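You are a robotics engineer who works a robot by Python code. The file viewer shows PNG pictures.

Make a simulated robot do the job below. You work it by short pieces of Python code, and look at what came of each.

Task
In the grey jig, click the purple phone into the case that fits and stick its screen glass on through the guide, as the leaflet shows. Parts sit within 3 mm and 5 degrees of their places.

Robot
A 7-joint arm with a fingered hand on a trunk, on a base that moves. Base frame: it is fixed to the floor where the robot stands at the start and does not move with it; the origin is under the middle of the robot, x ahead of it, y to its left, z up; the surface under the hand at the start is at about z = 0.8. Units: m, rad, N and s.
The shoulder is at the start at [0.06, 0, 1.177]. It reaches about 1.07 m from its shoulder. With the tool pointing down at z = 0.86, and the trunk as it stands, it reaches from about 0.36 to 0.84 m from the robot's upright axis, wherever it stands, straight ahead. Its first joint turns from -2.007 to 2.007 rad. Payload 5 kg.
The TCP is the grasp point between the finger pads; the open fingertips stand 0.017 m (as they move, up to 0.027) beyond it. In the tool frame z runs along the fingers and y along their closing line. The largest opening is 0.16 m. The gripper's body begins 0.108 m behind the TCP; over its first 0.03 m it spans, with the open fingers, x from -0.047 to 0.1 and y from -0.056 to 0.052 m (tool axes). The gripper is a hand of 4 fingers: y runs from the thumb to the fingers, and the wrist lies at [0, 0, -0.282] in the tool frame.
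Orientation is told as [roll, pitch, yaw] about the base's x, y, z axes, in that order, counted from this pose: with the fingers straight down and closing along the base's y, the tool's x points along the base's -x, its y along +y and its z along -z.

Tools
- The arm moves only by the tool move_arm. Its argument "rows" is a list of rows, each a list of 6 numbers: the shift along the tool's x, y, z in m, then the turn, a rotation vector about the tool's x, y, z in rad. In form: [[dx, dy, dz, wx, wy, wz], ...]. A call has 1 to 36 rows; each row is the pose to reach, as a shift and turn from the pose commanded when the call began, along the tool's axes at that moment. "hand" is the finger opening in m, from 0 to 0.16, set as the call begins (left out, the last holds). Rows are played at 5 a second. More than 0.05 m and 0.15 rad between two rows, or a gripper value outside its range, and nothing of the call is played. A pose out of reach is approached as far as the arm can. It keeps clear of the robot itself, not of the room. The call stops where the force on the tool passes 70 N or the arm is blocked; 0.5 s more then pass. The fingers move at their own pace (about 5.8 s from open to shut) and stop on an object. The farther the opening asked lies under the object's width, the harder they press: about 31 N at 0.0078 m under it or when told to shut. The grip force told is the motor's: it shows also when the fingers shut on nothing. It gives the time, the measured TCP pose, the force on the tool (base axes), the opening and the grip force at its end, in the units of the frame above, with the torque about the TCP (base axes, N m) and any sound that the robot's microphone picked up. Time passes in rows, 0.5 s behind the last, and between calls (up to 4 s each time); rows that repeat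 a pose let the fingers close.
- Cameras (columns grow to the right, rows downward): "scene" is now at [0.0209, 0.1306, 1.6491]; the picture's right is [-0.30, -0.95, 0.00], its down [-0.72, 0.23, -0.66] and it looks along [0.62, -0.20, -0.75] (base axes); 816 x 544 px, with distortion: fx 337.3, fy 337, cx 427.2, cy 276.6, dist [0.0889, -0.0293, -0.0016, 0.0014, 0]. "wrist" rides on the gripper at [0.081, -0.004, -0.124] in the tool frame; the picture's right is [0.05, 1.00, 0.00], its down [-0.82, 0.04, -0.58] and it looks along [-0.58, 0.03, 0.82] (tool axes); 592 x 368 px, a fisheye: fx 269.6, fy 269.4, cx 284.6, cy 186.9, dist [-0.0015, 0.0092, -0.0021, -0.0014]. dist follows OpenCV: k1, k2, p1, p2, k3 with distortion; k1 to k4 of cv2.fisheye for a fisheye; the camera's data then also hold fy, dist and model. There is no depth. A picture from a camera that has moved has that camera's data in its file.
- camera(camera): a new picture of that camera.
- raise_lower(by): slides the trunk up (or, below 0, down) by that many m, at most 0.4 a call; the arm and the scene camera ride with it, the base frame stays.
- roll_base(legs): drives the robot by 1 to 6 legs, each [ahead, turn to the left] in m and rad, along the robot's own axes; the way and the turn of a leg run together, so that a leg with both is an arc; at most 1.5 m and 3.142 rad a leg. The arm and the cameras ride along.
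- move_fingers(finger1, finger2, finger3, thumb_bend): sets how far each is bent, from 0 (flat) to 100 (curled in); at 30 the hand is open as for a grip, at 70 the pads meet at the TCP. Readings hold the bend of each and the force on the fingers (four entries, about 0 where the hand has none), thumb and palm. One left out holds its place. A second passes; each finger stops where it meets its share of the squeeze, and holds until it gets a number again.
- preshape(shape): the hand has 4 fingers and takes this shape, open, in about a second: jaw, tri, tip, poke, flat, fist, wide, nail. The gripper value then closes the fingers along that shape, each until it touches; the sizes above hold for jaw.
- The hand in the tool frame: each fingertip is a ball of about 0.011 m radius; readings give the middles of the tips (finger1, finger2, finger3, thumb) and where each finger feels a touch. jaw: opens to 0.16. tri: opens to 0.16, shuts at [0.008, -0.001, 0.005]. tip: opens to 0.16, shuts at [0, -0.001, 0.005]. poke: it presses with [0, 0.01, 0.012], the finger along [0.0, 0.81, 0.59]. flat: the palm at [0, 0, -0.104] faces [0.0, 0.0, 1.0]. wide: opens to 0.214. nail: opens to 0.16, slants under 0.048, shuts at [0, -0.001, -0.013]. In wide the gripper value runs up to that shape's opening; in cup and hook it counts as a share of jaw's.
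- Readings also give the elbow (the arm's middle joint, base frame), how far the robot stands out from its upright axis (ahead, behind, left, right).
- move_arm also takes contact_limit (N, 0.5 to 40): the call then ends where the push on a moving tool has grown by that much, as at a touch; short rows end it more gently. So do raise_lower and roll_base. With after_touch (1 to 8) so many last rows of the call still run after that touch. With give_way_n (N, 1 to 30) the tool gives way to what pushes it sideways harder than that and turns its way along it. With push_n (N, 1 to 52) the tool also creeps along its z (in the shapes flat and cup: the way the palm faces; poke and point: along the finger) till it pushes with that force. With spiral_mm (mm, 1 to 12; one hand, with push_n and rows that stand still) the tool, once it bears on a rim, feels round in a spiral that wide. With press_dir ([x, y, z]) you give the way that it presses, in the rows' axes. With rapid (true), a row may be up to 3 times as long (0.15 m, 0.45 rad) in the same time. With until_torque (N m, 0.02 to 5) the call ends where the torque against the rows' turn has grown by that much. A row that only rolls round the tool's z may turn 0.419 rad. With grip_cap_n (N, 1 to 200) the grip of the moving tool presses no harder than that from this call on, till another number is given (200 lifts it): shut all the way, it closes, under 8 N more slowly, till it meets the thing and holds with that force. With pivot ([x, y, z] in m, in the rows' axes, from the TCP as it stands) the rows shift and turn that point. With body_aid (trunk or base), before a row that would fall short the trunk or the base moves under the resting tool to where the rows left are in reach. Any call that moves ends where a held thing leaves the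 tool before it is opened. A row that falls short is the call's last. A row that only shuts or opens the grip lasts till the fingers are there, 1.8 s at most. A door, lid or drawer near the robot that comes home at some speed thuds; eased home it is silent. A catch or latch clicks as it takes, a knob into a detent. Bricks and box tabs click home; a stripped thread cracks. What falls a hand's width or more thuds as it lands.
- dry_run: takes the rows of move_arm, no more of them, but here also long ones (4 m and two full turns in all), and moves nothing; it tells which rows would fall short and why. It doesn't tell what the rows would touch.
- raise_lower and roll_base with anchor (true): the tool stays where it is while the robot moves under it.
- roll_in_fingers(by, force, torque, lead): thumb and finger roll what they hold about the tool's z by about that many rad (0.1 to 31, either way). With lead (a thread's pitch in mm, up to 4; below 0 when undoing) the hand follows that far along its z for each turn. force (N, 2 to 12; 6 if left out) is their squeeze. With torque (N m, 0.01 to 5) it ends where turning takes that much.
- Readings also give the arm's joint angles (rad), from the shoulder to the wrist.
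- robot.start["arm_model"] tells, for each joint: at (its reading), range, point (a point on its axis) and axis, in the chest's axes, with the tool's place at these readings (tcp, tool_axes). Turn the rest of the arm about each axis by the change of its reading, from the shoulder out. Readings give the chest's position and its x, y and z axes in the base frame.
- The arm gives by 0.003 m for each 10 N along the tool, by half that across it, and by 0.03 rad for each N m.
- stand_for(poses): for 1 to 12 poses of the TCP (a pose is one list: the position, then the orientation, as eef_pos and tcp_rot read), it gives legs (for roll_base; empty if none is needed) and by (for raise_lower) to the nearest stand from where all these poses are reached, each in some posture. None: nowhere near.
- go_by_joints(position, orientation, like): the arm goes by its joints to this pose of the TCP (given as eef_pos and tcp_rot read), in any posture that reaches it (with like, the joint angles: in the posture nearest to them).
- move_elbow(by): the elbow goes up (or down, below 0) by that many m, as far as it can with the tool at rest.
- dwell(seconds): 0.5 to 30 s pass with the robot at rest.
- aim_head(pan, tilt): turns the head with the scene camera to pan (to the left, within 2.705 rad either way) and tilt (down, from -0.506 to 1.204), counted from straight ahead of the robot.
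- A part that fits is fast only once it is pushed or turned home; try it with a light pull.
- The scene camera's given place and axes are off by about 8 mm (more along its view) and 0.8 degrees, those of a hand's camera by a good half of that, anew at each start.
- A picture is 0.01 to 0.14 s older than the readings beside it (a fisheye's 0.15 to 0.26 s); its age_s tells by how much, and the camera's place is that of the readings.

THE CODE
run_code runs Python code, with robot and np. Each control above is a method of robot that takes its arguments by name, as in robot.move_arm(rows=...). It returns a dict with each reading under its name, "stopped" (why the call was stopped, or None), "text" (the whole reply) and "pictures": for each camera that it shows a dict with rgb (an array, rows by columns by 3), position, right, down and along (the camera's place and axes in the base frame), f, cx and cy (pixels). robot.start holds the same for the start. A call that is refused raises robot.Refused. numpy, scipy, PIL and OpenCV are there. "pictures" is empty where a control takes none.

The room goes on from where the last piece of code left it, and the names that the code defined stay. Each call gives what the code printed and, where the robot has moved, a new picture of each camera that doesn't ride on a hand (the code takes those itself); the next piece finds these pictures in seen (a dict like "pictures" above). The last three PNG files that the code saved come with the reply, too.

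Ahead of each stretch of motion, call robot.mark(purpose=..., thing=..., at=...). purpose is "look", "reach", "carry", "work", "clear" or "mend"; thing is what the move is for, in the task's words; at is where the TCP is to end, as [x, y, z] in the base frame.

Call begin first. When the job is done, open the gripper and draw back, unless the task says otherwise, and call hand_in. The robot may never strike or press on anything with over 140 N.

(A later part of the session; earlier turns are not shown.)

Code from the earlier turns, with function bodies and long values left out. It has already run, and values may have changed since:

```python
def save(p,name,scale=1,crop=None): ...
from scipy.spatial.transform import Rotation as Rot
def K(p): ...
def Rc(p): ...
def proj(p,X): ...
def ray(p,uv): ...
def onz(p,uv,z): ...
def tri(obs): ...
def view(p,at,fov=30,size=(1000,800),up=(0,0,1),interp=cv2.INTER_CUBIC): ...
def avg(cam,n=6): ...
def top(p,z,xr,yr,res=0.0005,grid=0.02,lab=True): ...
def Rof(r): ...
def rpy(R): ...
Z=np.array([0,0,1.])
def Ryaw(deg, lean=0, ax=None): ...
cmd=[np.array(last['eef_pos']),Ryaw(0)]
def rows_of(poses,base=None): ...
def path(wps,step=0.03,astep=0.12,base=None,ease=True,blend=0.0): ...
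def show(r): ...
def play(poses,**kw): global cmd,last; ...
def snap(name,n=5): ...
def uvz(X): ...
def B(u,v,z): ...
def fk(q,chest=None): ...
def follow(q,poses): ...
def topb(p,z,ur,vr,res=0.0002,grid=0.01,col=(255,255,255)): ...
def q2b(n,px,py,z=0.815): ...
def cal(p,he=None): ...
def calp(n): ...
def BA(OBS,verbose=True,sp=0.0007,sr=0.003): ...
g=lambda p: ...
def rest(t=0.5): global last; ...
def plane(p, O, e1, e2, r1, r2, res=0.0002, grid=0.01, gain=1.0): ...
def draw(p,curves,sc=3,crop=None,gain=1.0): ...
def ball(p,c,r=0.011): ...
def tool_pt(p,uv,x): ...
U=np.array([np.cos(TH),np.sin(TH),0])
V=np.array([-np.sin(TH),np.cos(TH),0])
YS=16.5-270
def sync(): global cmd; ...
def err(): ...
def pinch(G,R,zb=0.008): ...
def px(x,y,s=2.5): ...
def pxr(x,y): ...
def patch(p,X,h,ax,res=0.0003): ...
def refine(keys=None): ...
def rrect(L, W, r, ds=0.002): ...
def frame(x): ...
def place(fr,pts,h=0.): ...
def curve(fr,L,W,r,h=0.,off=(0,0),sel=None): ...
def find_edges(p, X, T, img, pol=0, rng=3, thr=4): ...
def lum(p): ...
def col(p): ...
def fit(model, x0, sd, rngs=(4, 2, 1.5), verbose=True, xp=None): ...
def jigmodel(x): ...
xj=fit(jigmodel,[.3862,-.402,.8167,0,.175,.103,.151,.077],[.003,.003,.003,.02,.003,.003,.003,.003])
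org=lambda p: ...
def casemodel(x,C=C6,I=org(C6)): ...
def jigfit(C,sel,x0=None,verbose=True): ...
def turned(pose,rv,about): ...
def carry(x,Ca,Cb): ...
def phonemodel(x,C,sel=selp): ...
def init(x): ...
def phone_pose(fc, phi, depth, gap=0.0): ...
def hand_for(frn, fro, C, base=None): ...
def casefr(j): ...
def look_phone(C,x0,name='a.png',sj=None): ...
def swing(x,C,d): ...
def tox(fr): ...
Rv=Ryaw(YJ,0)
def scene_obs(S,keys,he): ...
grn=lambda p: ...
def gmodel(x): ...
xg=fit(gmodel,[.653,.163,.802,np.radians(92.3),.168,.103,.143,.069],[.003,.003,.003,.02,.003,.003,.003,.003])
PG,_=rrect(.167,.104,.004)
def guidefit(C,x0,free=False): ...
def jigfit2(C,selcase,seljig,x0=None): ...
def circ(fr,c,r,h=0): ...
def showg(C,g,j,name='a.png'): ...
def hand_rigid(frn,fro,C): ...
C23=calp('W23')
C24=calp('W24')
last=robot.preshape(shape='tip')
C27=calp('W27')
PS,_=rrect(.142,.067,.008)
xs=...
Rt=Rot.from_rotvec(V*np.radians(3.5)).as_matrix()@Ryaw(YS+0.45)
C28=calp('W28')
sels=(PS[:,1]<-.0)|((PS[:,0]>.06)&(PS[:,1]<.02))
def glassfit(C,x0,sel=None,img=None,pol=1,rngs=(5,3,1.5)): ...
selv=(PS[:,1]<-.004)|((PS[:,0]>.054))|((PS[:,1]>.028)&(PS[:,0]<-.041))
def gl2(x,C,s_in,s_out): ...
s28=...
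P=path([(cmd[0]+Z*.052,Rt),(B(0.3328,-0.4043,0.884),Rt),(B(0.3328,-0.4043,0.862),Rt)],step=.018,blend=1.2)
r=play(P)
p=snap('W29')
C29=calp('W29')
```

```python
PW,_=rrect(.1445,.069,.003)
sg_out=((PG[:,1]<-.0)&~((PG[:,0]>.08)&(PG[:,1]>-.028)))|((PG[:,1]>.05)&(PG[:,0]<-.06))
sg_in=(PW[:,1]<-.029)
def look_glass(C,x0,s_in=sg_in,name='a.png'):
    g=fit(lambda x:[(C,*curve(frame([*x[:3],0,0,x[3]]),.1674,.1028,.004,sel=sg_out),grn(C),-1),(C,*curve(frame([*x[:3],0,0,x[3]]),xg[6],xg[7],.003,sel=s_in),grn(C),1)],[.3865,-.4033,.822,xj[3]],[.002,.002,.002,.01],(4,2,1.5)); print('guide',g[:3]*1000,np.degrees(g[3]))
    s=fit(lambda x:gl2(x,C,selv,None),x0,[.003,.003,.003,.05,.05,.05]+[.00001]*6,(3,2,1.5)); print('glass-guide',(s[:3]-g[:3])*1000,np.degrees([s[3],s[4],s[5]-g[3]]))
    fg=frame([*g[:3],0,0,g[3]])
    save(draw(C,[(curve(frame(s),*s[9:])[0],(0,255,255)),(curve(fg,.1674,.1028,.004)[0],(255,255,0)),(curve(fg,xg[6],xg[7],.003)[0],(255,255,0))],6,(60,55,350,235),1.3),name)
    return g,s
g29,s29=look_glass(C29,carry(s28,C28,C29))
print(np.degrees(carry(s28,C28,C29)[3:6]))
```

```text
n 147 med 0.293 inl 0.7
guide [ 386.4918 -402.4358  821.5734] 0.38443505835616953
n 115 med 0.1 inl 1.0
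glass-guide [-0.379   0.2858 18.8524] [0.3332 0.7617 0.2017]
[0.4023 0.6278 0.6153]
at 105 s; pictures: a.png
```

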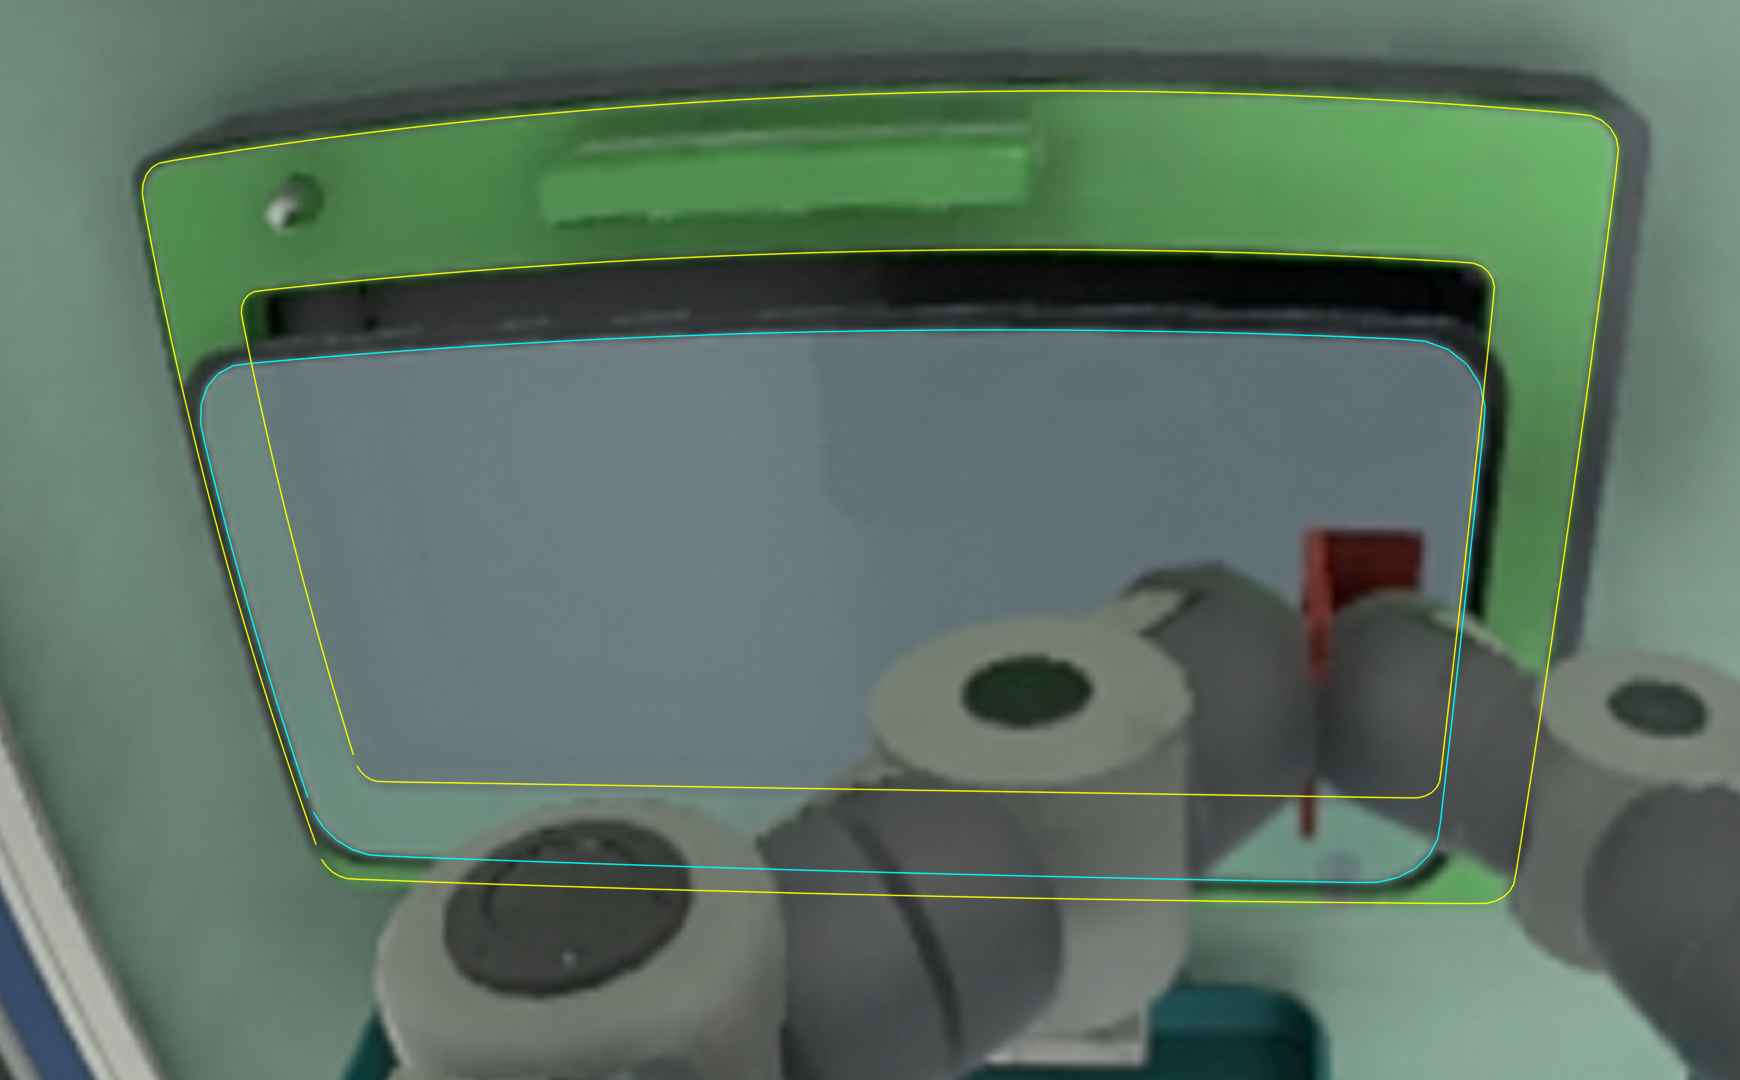

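```python
sg_out=(((PG[:,1]<-.0)&(PG[:,1]>-.049))&~((PG[:,0]>.08)&(PG[:,1]>-.028)))|((PG[:,1]>.05)&(PG[:,0]<-.06))|((PG[:,1]>.05)&(PG[:,0]>.075))
g29,s29=look_glass(C29,s29)
t=hand_rigid(frame([g29[0],g29[1],g29[2]+.004,0,np.radians(.3),g29[3]]),frame(s29),C29); print(uvz(t[0]-cmd[0]))
r=play(path([t],step=.005),contact_limit=2.5); rest(); err()
p=snap('W30'); C30=calp('W30')
sg_out=((PG[:,1]>-.049)&(PG[:,1]<-.005)&(PG[:,0]<0))|((PG[:,0]>.08)&(PG[:,1]>-.049))|((PG[:,1]>.05)&(PG[:,0]<-.045))
g30,s30=look_glass(C30,carry(s29,C29,C30),s_in=np.arange(len(PW))==100)
```

```text
n 93 med 0.106 inl 0.88
guide [ 386.5204 -402.3213  821.5551] 0.32773612507685473
n 115 med 0.099 inl 1.0
glass-guide [-0.4077  0.1773 18.8493] [0.3448 0.7473 0.2608]
[ 0.0002  0.0002 -0.0152]
t 107.0 stop None pos [0.4345, -0.2918, 0.8462] rot [0.052, 0.011, 1.86] F [-0.3, -0.4, -0.3] M [0.02, 0.01, -0.04] gap 0.0 grip 18.2 ff [0.0, 15.3, 0.0, 0.0, 15.7, 0.1] q [0.199, 0.731, -0.515, 2.012, 0.391, 0.656, 1.593]
    ['touch: [-, [0.0002, 0.0007, 0.0041], -, [-0.0006, -0.002, 0.0043]]', "joints allow a turn about the tool's z of: [2.443, -5.76]"]
t 107.5 stop None pos [0.4343, -0.2919, 0.8462] rot [0.052, 0.011, 1.86] F [0.3, 0.2, -0.6] M [0.0, -0.02, 0.0] gap 0.0 grip 17.9 ff [0.0, 15.4, 0.0, 0.0, 15.6, 0.1] q [0.199, 0.731, -0.515, 2.012, 0.389, 0.656, 1.593]
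    ['mean force: [0.27, 0.15, -0.3]', 'touch: [-, [-0.0005, 0.0, 0.005], -, [0.0005, -0.0022, 0.0044]]']
meas-cmd uvz mm [ 0.482   0.8862 -0.5516] rot deg [-0.3139 -0.0731 -0.1196]
n 56 med 0.101 inl 0.95
guide [ 388.8619 -402.2084  821.2524] 0.4433938376770924
n 115 med 0.101 inl 1.0
glass-guide [-0.1718  0.127   3.9191] [-0.2737 -0.1055 -0.2581]
at 108 s; pictures: scene, a.png
```

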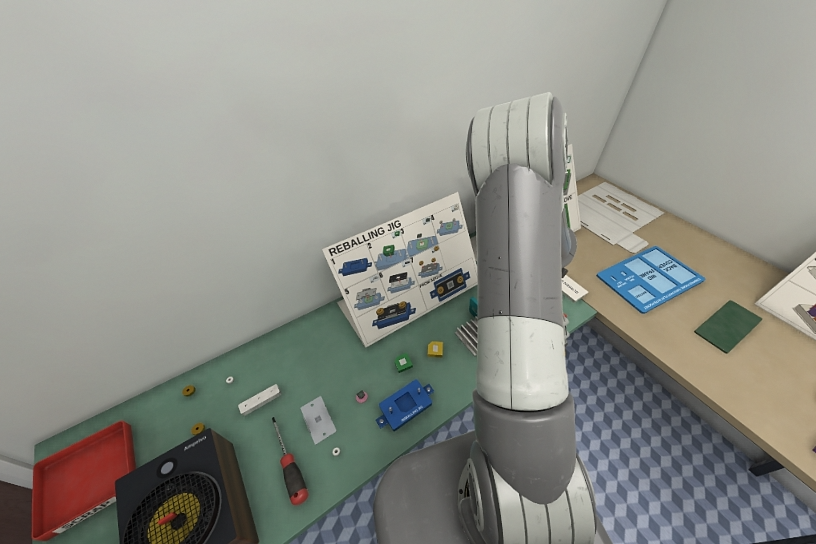

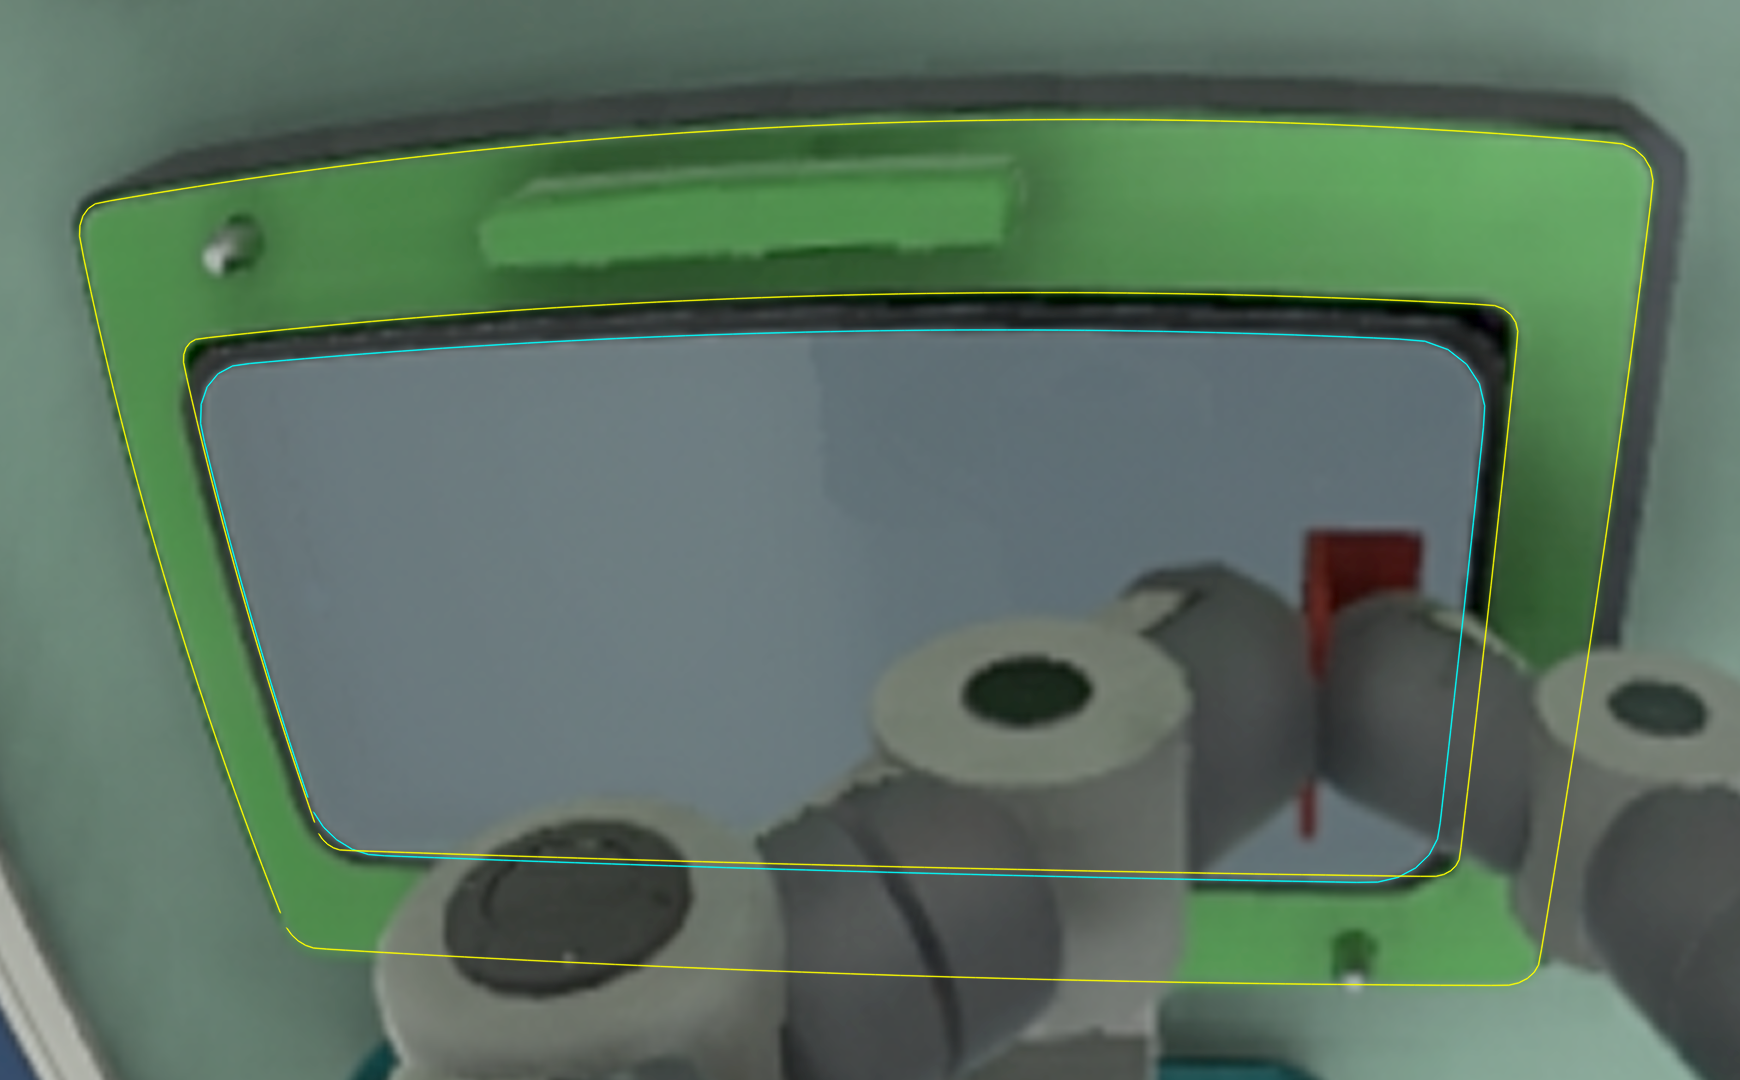

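```python
t=turned(cmd,Z*np.radians(.18),cmd[0]+U*.054)
r=play([(t[0]-Z*h,t[1]) for h in np.arange(.001,.0115,.0012)],contact_limit=3); print(uvz(last['eef_pos']))
p=snap('W31'); C31=calp('W31')
g31,s31=look_glass(C31,carry(s30,C30,C31),s_in=(PW[:,1]<-.033))
```

```text
t 109.2 stop stopped in row 6: the force on the tool changed by as much as was asked; the commanded pose now lies on the row's line, as far along as the tool got pos [0.4347, -0.2917, 0.8424] rot [0.053, 0.009, 1.868] F [0.1, -1.2, 1.2] M [-0.01, 0.01, -0.03] gap 0.0 grip 17.9 ff [0.0, 16.1, 0.0, 0.0, 19.0, 0.0] q [0.206, 0.737, -0.508, 2.011, 0.396, 0.649, 1.583]
    ['touch: [-, [-0.0001, 0.0, 0.0049], -, [-0.0016, -0.003, 0.0055]]', "joints allow a turn about the tool's z of: [2.269, -5.76]", "stopped in row 6: the force on the tool changed by as much as was asked; the commanded pose now lies on the row's line, as far along as the tool got"]
[ 0.334  -0.4031  0.8424]
n 110 med 0.1 inl 0.94
guide [ 386.7192 -402.3541  821.6349] 0.4696900781107766
n 115 med 0.1 inl 0.99
glass-guide [-0.3437  1.2216  0.2738] [1.6356 0.001  0.1732]
at 109 s; pictures: scene, a.png
```

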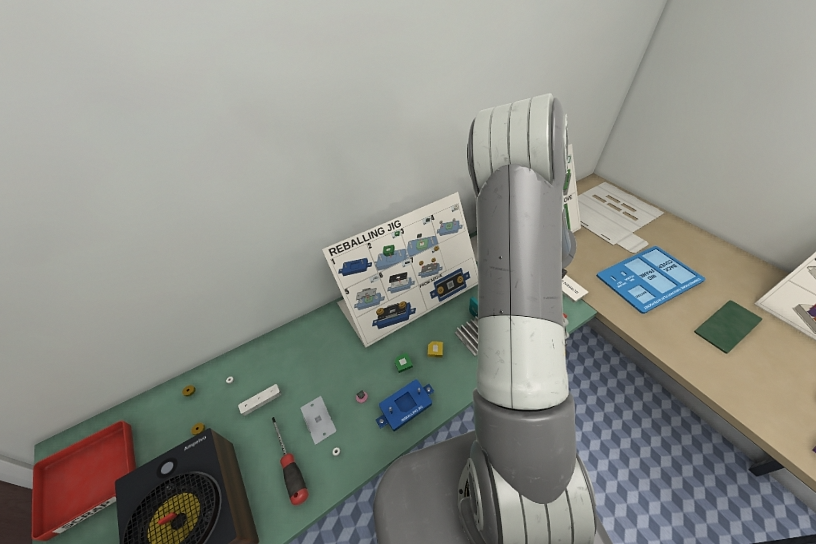

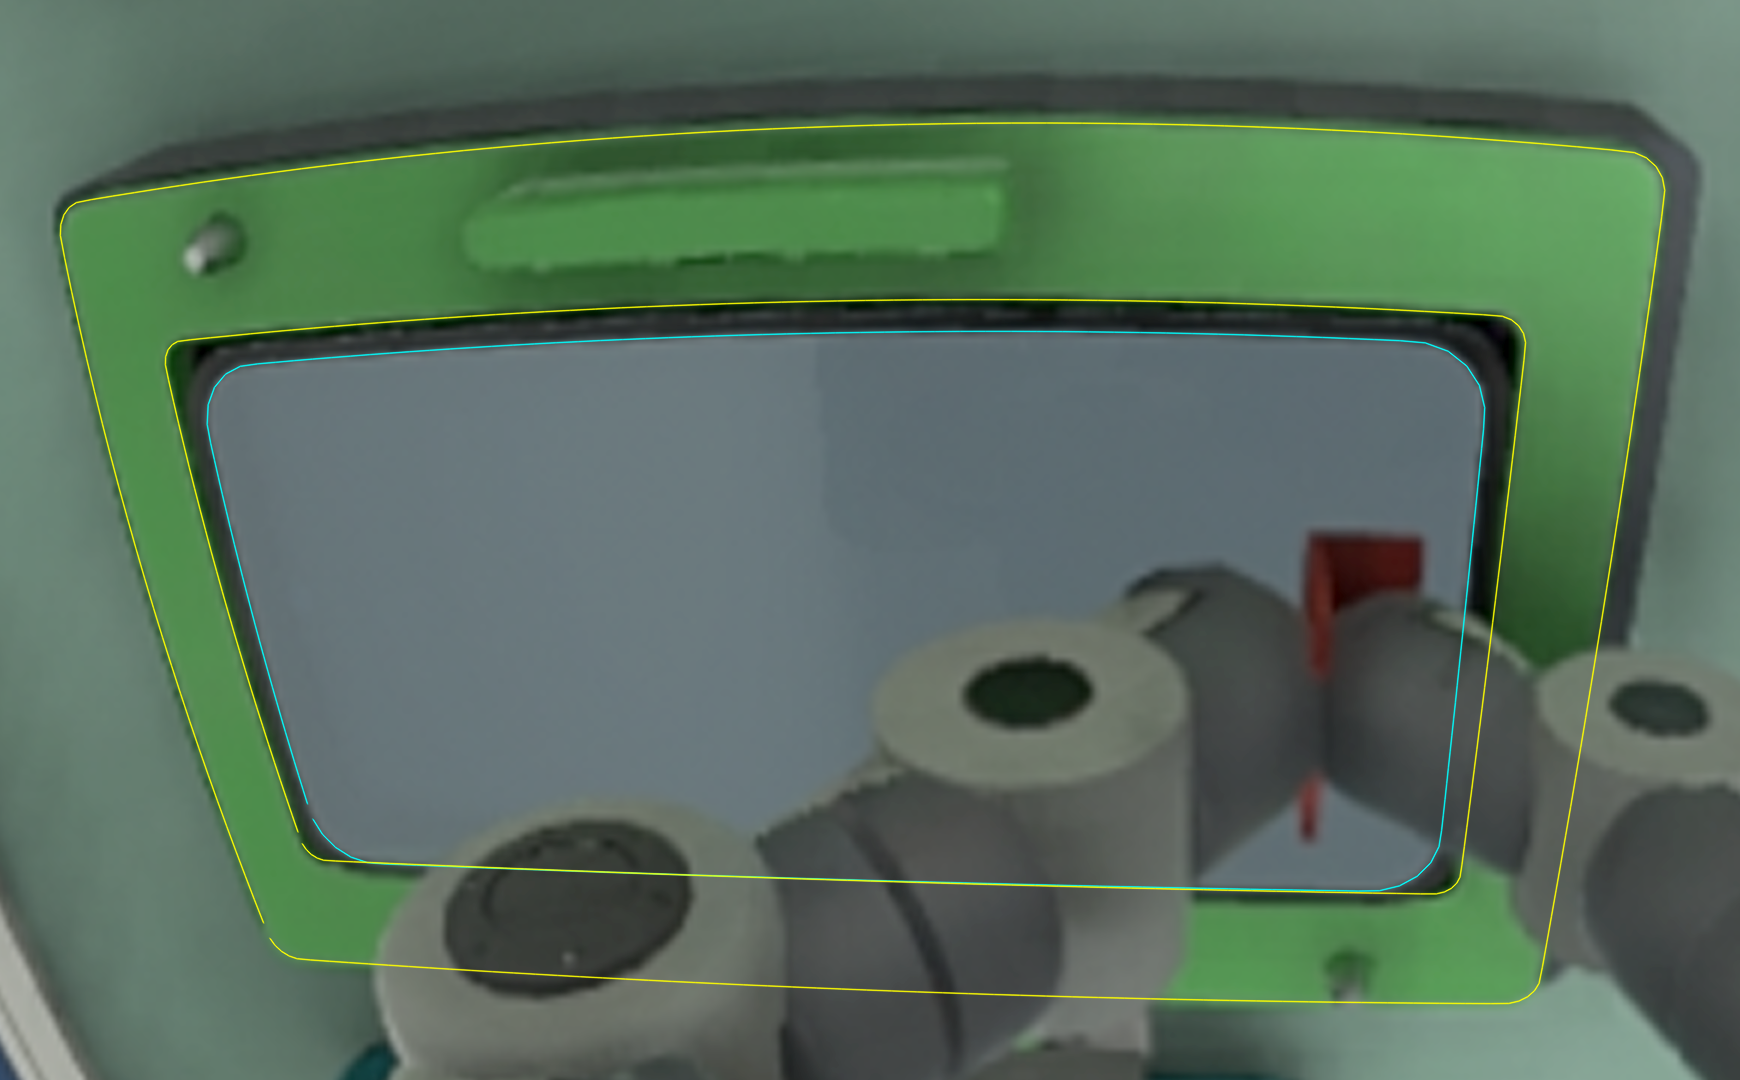

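```python
t=turned(cmd,Z*np.radians(-.1),cmd[0]+U*.054)
P=[(t[0]+B(.0001,-.0008,.0003),t[1]),(t[0]+B(.0002,-.0015,0),t[1])]+[(t[0]+B(.0002,-.0015,-h),t[1]) for h in np.arange(.001,.0075,.001)]
r=play(P,contact_limit=3.5); print(uvz(last['eef_pos']))
p=snap('W32'); C32=calp('W32')
g32,s32=look_glass(C32,carry(s31,C31,C32),s_in=(PW[:,1]<-.033))
```

```text
t 111.7 stop stopped in row 9: the force on the tool changed by as much as was asked; the commanded pose now lies on the row's line, as far along as the tool got pos [0.4353, -0.2927, 0.8383] rot [0.053, 0.009, 1.868] F [-0.3, 0.4, 1.2] M [0.01, -0.04, 0.01] gap 0.0 grip 18.1 ff [0.0, 16.3, 0.1, 0.0, 17.6, 0.0] q [0.213, 0.747, -0.503, 2.007, 0.403, 0.641, 1.578]
    ['touch: [-, [-0.0004, -0.0004, 0.0056], -, [-0.0011, -0.0021, 0.005]]', "joints allow a turn about the tool's z of: [2.269, -5.76]", "stopped in row 9: the force on the tool changed by as much as was asked; the commanded pose now lies on the row's line, as far along as the tool got"]
[ 0.3342 -0.4043  0.8383]
n 111 med 0.103 inl 0.95
guide [ 386.278  -403.8776  821.3475] 0.5524255636178385
n 115 med 0.111 inl 0.94
glass-guide [-0.9341 -0.1168 -4.3163] [-0.2366 -0.4395 -0.187 ]
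at 112 s; pictures: scene, a.png
```

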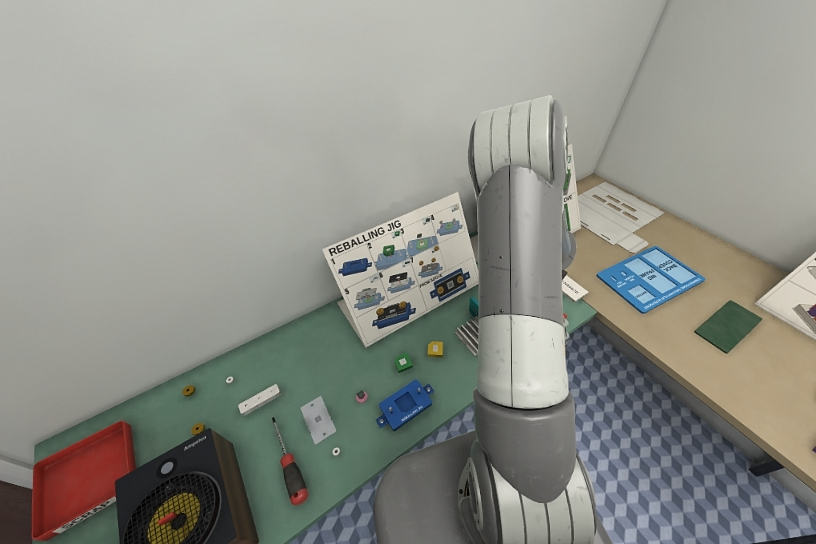

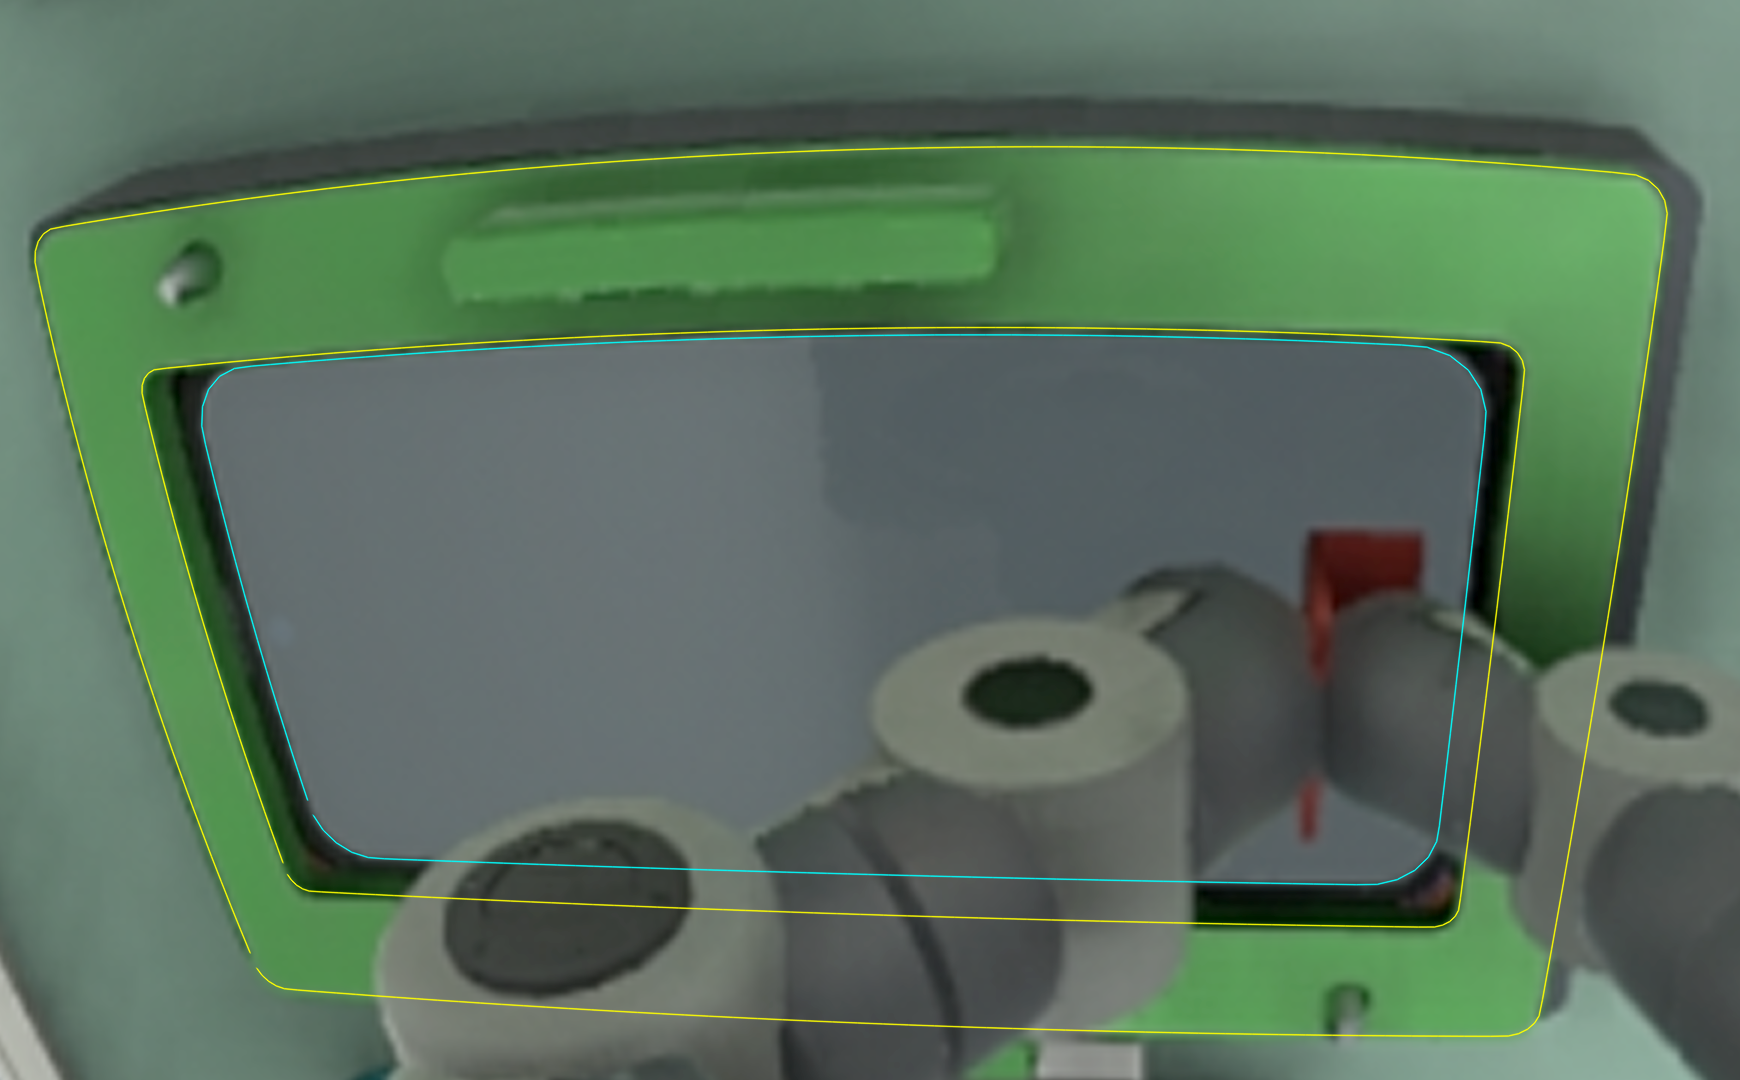

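```python
robot.mark(purpose='clear',thing='screen glass',at=list(map(float,cmd[0]+Z*.03)))
t=tuple(cmd)
r=play([t],hand=0.009); print(last['fingertips'])
p=snap('W33'); save(p,'b.png',2.5)
if r['grasp_force']<2:
    sync()
    P=path([(t[0]+Z*.032+U*.001,t[1]),(B(0.402,-0.403,0.868),Rot.from_rotvec(V*np.radians(.5)).as_matrix()@Rv)],step=.012,blend=.8)
    r=play(P[:4]); 
    robot.mark(purpose='reach',thing='screen glass',at=list(map(float,B(0.402,-0.403,0.85))))
    r=play(P[4:-2]+[(B(0.401,-0.403,0.863),P[-1][1]),(B(0.402,-0.403,0.855),P[-1][1]),(B(0.402,-0.403,0.851),P[-1][1])],hand=0.04); err(); print(last['fingertips'])
    p=snap('W34'); save(p,'a.png',2.5)
```

```text
t 112.8 stop None pos [0.435, -0.2928, 0.8383] rot [0.053, 0.009, 1.868] F [-0.1, 0.3, 1.9] M [0.02, 0.01, 0.0] gap 0.0079 grip 0.2 ff [0.0, 0.0, 0.0, 0.1, 1.2, 0.0] q [0.215, 0.747, -0.501, 2.007, 0.403, 0.641, 1.578]
    ['mean force: [-0.08, 0.1, 1.66]', 'touch: [-, -, -, [-0.0083, -0.017, 0.0177]]', "joints allow a turn about the tool's z of: [2.269, -5.76]"]
[[0.0304, 0.0951, 0.0049], [0.0005, 0.0111, 0.005], [-0.03, 0.0953, 0.0048], [-0.0004, -0.0158, 0.0034]]
t 114.0 stop None pos [0.4385, -0.2922, 0.8668] rot [0.053, 0.011, 1.868] F [0.6, 0.1, 0.4] M [0.01, 0.06, 0.02] gap 0.0079 grip 0.1 ff [0.0, 0.0, 0.0, 0.1, 0.0, 0.0] q [0.169, 0.695, -0.55, 2.007, 0.347, 0.707, 1.599]
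    ["joints allow a turn about the tool's z of: [2.618, -5.76]"]
t 116.1 stop None pos [0.5002, -0.2745, 0.8502] rot [0.009, -0.001, 1.867] F [0.0, 0.4, -0.7] M [0.03, -0.05, -0.01] gap 0.0394 grip 0.1 ff [0.0, 0.0, 0.0, 0.0, 0.0, 0.0] q [0.147, 0.773, -0.503, 1.888, 0.398, 0.744, 1.637]
    ["joints allow a turn about the tool's z of: [2.443, -5.76]"]
meas-cmd uvz mm [-0.3606 -2.2605 -0.8   ] rot deg [0.0541 0.0161 0.1212]
[[0.0295, 0.1224, -0.0122], [0.0001, 0.0302, 0.006], [-0.0296, 0.1243, -0.0152], [0.0001, -0.0327, 0.0049]]
at 116 s; pictures: scene, b.png, a.png
```

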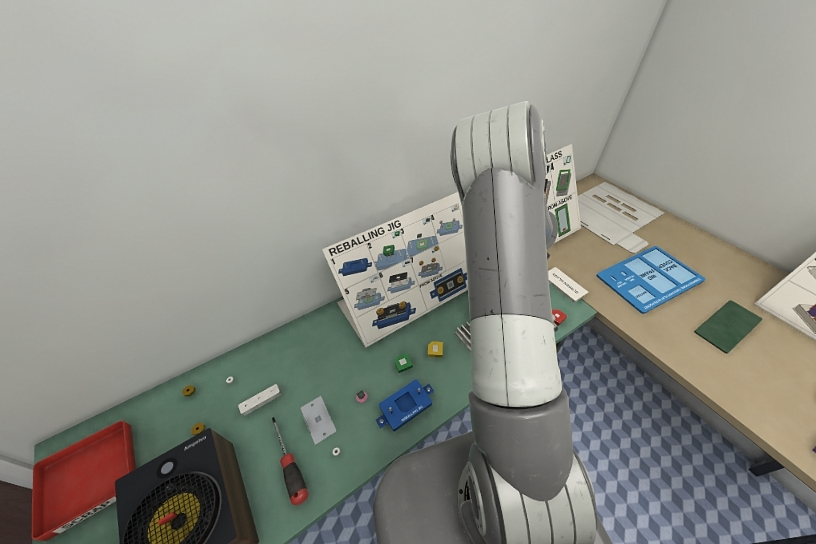

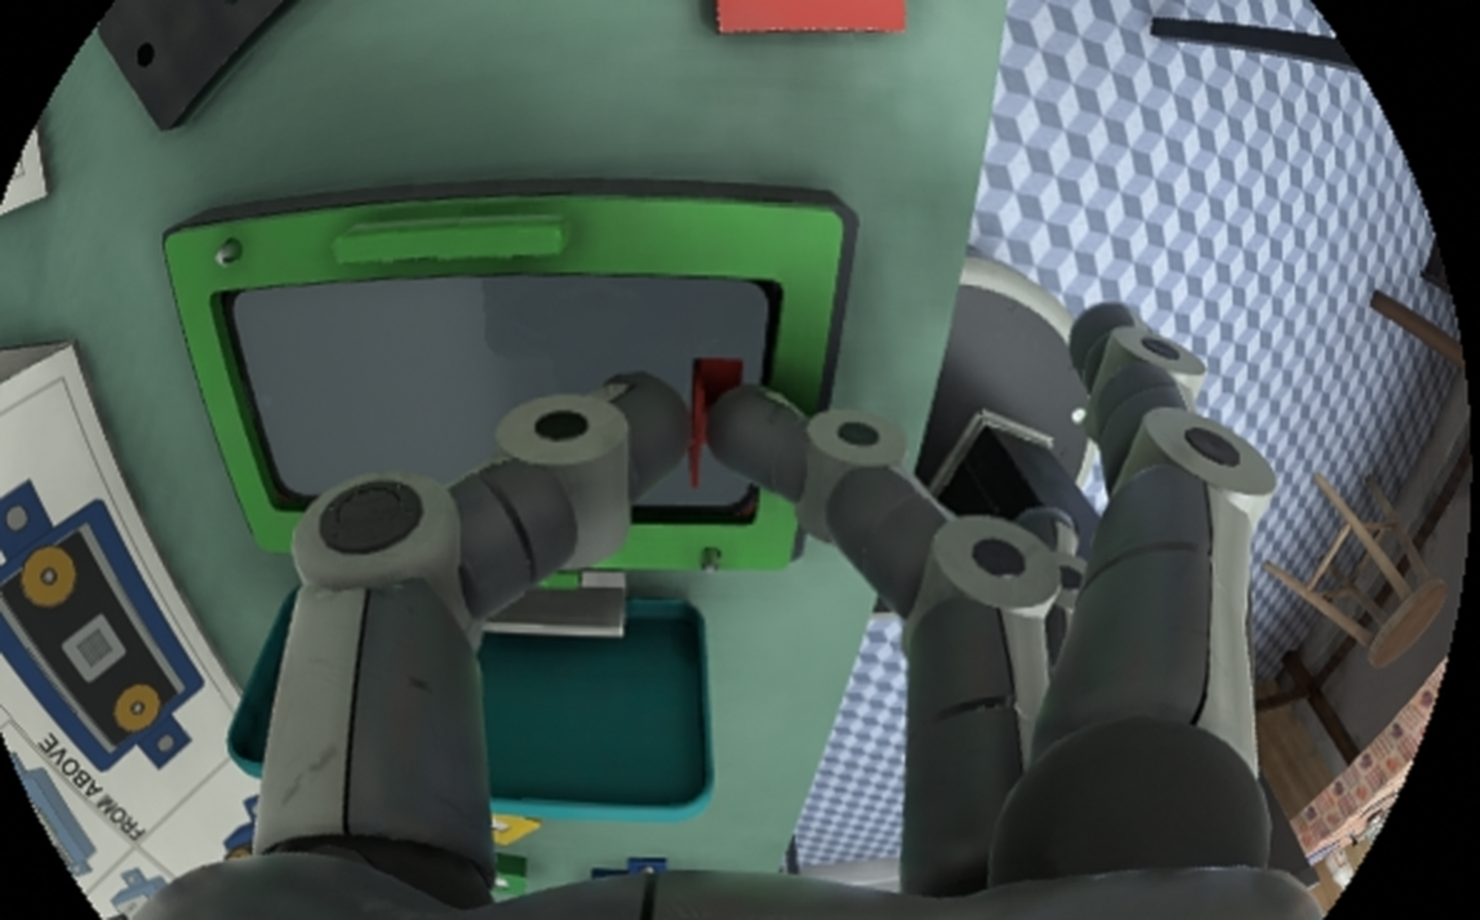

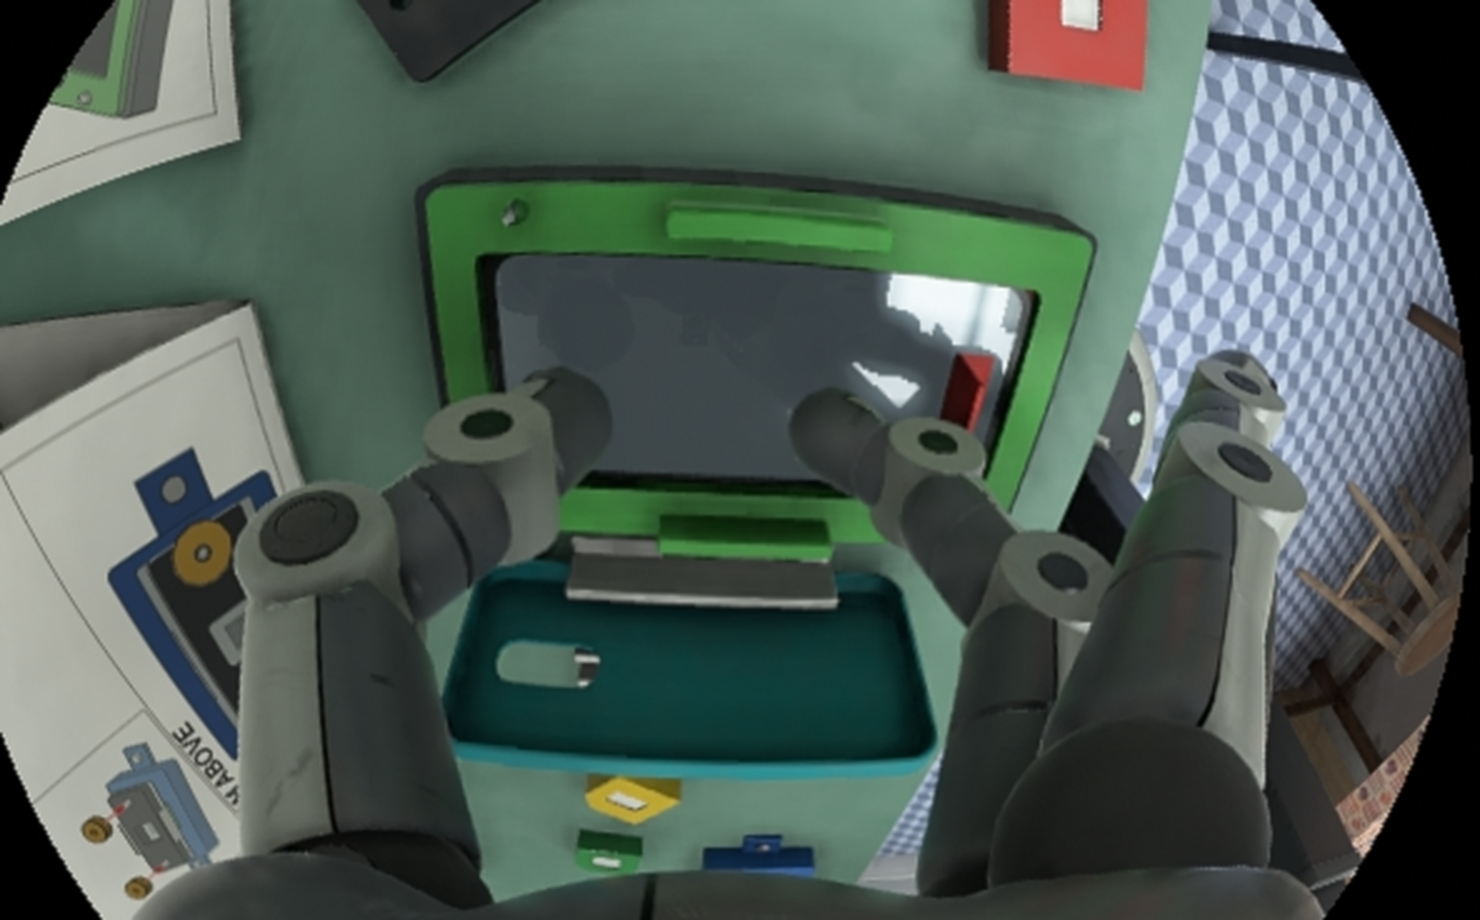

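```python
robot.mark(purpose='work',thing='screen glass',at=list(map(float,B(0.402,-0.403,0.837))))
t=(cmd[0]+V*.0015,cmd[1])
r=play([(t[0]-Z*h,t[1]) for h in [.004,.008,.011,.013,.0145,.016,.0175]],contact_limit=4)
r=play([tuple(cmd)]*7,push_n=20); print(r['text'])
```

```text
t 117.9 stop stopped in row 7: the force on the tool changed by as much as was asked; the commanded pose now lies on the row's line, as far along as the tool got pos [0.4995, -0.2718, 0.8378] rot [0.007, 0.001, 1.867] F [0.8, 0.3, 1.5] M [0.01, -0.05, 0.01] gap 0.0397 grip 0.0 ff [0.0, 0.1, 0.0, 0.0, 1.0, 0.1] q [0.157, 0.796, -0.487, 1.888, 0.424, 0.714, 1.63]
    ['touch: [-, -, -, [0.0014, -0.0369, 0.0181]]', "joints allow a turn about the tool's z of: [2.094, -5.76]", "stopped in row 7: the force on the tool changed by as much as was asked; the commanded pose now lies on the row's line, as far along as the tool got"]
t 119.5 stop None pos [0.4992, -0.2711, 0.837] rot [-0.001, 0.002, 1.866] F [0.2, -0.8, 19.8] M [0.1, -0.23, -0.01] gap 0.0416 grip 0.1 ff [0.0, 7.7, 0.0, 0.0, 11.8, 0.0] q [0.166, 0.796, -0.48, 1.89, 0.436, 0.703, 1.623]
    ['mean force: [-0.02, 0.36, 16.68]', 'touch: [-, [0.0006, 0.0291, 0.0183], -, [-0.0009, -0.0374, 0.018]]', "joints allow a turn about the tool's z of: [2.094, -5.76]"]
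time_s: 119.5
eef_pos: [0.4992, -0.2711, 0.837]
tcp_rot: [-0.001, 0.002, 1.866]
contact_force: [0.2, -0.8, 19.8]
mean force: [-0.02, 0.36, 16.68]
moment: [0.1, -0.23, -0.01]
finger_gap: 0.0416
grasp_force: 0.1
shape: tip
bend: [3.0, 60.0, 2.0, 60.0]
finger forces: [0.0, 7.7, 0.0, 0.0, 11.8, 0.0]
fingertips: [[0.0295, 0.1224, -0.0122], [0.0004, 0.0308, 0.0064], [-0.0296, 0.1243, -0.0152], [0.0001, -0.0327, 0.0049]]
touch: [-, [0.0006, 0.0291, 0.0183], -, [-0.0009, -0.0374, 0.018]]
joint angles: [0.166, 0.796, -0.48, 1.89, 0.436, 0.703, 1.623]
elbow: [0.3532, -0.0675, 1.425]
joints allow a turn about the tool's z of: [2.094, -5.76]
trunk travel left (down, up): [-0.786, 0.204]
robot x, y, heading: [0.0016, -0.003, -0.0]
stands out: [0.585, 0.302, 0.345, 0.376]
chest position: [-0.0005, 0.0003, 1.177]
chest axes: [[1.0, 0.0, 0.0009], [0.0, 1.0, -0.0006], [-0.0009, 0.0006, 1.0]]
head pan, tilt: [-0.309, 0.855]
at 120 s; pictures: scene
```

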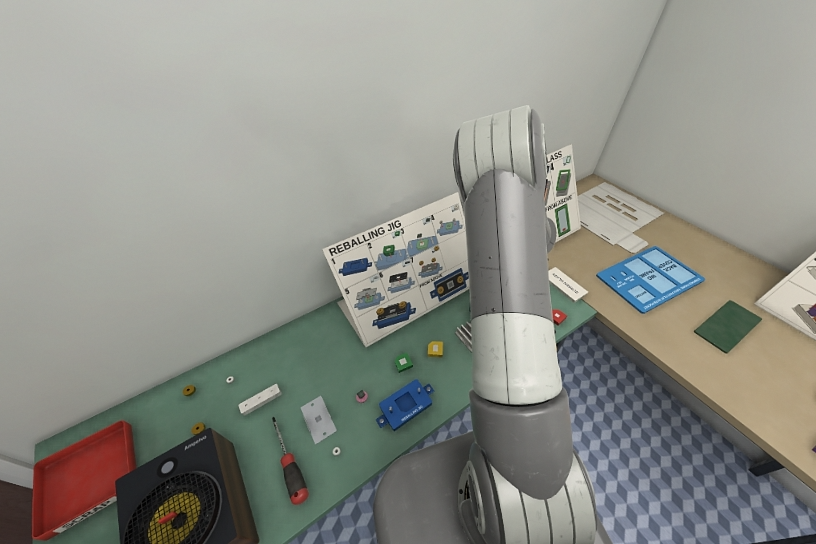

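```python
robot.mark(purpose='reach',thing='screen glass',at=list(map(float,B(0.334,-0.404,0.8395))))
sync(); Rq=C32['R']
r=play(path([(cmd[0]+Z*.034-U*.004,cmd[1])],step=.014)); sync(); print(uvz(cmd[0]))
r=play(path([(B(0.36,-0.404,0.868),Rq),(B(0.334,-0.404,0.864),Rq)],step=.016,blend=.8),hand=0.013,grip_cap_n=12); err(); sync()
p=snap('W35'); C35=calp('W35')
sg_out=((PG[:,1]>-.049)&(PG[:,1]<-.005)&(PG[:,0]<0))|((PG[:,0]>.08)&(PG[:,1]>-.049))|((PG[:,1]>.05)&(PG[:,0]<-.045))
g35,s35=look_glass(C35,s32,s_in=(PW[:,1]<-.033))
print('tab rel tcp',uvz(place(frame(s35),np.array([[-.0535,0]]))[0]-C35['tcp']),'before',uvz(place(frame(s32),np.array([[-.0535,0]]))[0]-C32['tcp']))
```

```text
t 121.0 stop None pos [0.494, -0.2738, 0.8614] rot [0.009, -0.002, 1.867] F [-0.4, 0.3, 0.4] M [-0.03, 0.0, -0.02] gap 0.0392 grip 0.0 ff [0.1, 0.0, 0.1, 0.0, 0.0, 0.0] q [0.136, 0.747, -0.522, 1.906, 0.386, 0.756, 1.632]
    ["joints allow a turn about the tool's z of: [2.443, -5.76]"]
[ 0.3959 -0.4028  0.8614]
t 122.6 stop None pos [0.4355, -0.2911, 0.8668] rot [0.051, 0.008, 1.858] F [-0.2, 0.5, 0.0] M [0.01, 0.02, -0.02] gap 0.0129 grip 0.2 ff [0.0, 0.0, 0.1, 0.0, 0.0, 0.0] q [0.159, 0.696, -0.564, 2.016, 0.367, 0.707, 1.587]
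    ["joints allow a turn about the tool's z of: [2.618, -5.76]"]
meas-cmd uvz mm [0.8891 1.1989 2.8   ] rot deg [ 0.0578 -0.1143 -0.572 ]
n 111 med 0.098 inl 0.92
guide [ 386.6494 -402.2986  821.6685] 0.6022619391230875
n 110 med 0.107 inl 0.98
glass-guide [-0.867  -0.1952 -4.335 ] [-0.2933 -0.5325 -0.205 ]
tab rel tcp [-0.0026 -0.0001 -0.05  ] before [-0.0024 -0.0001 -0.0217]
at 123 s; pictures: scene, a.png
```

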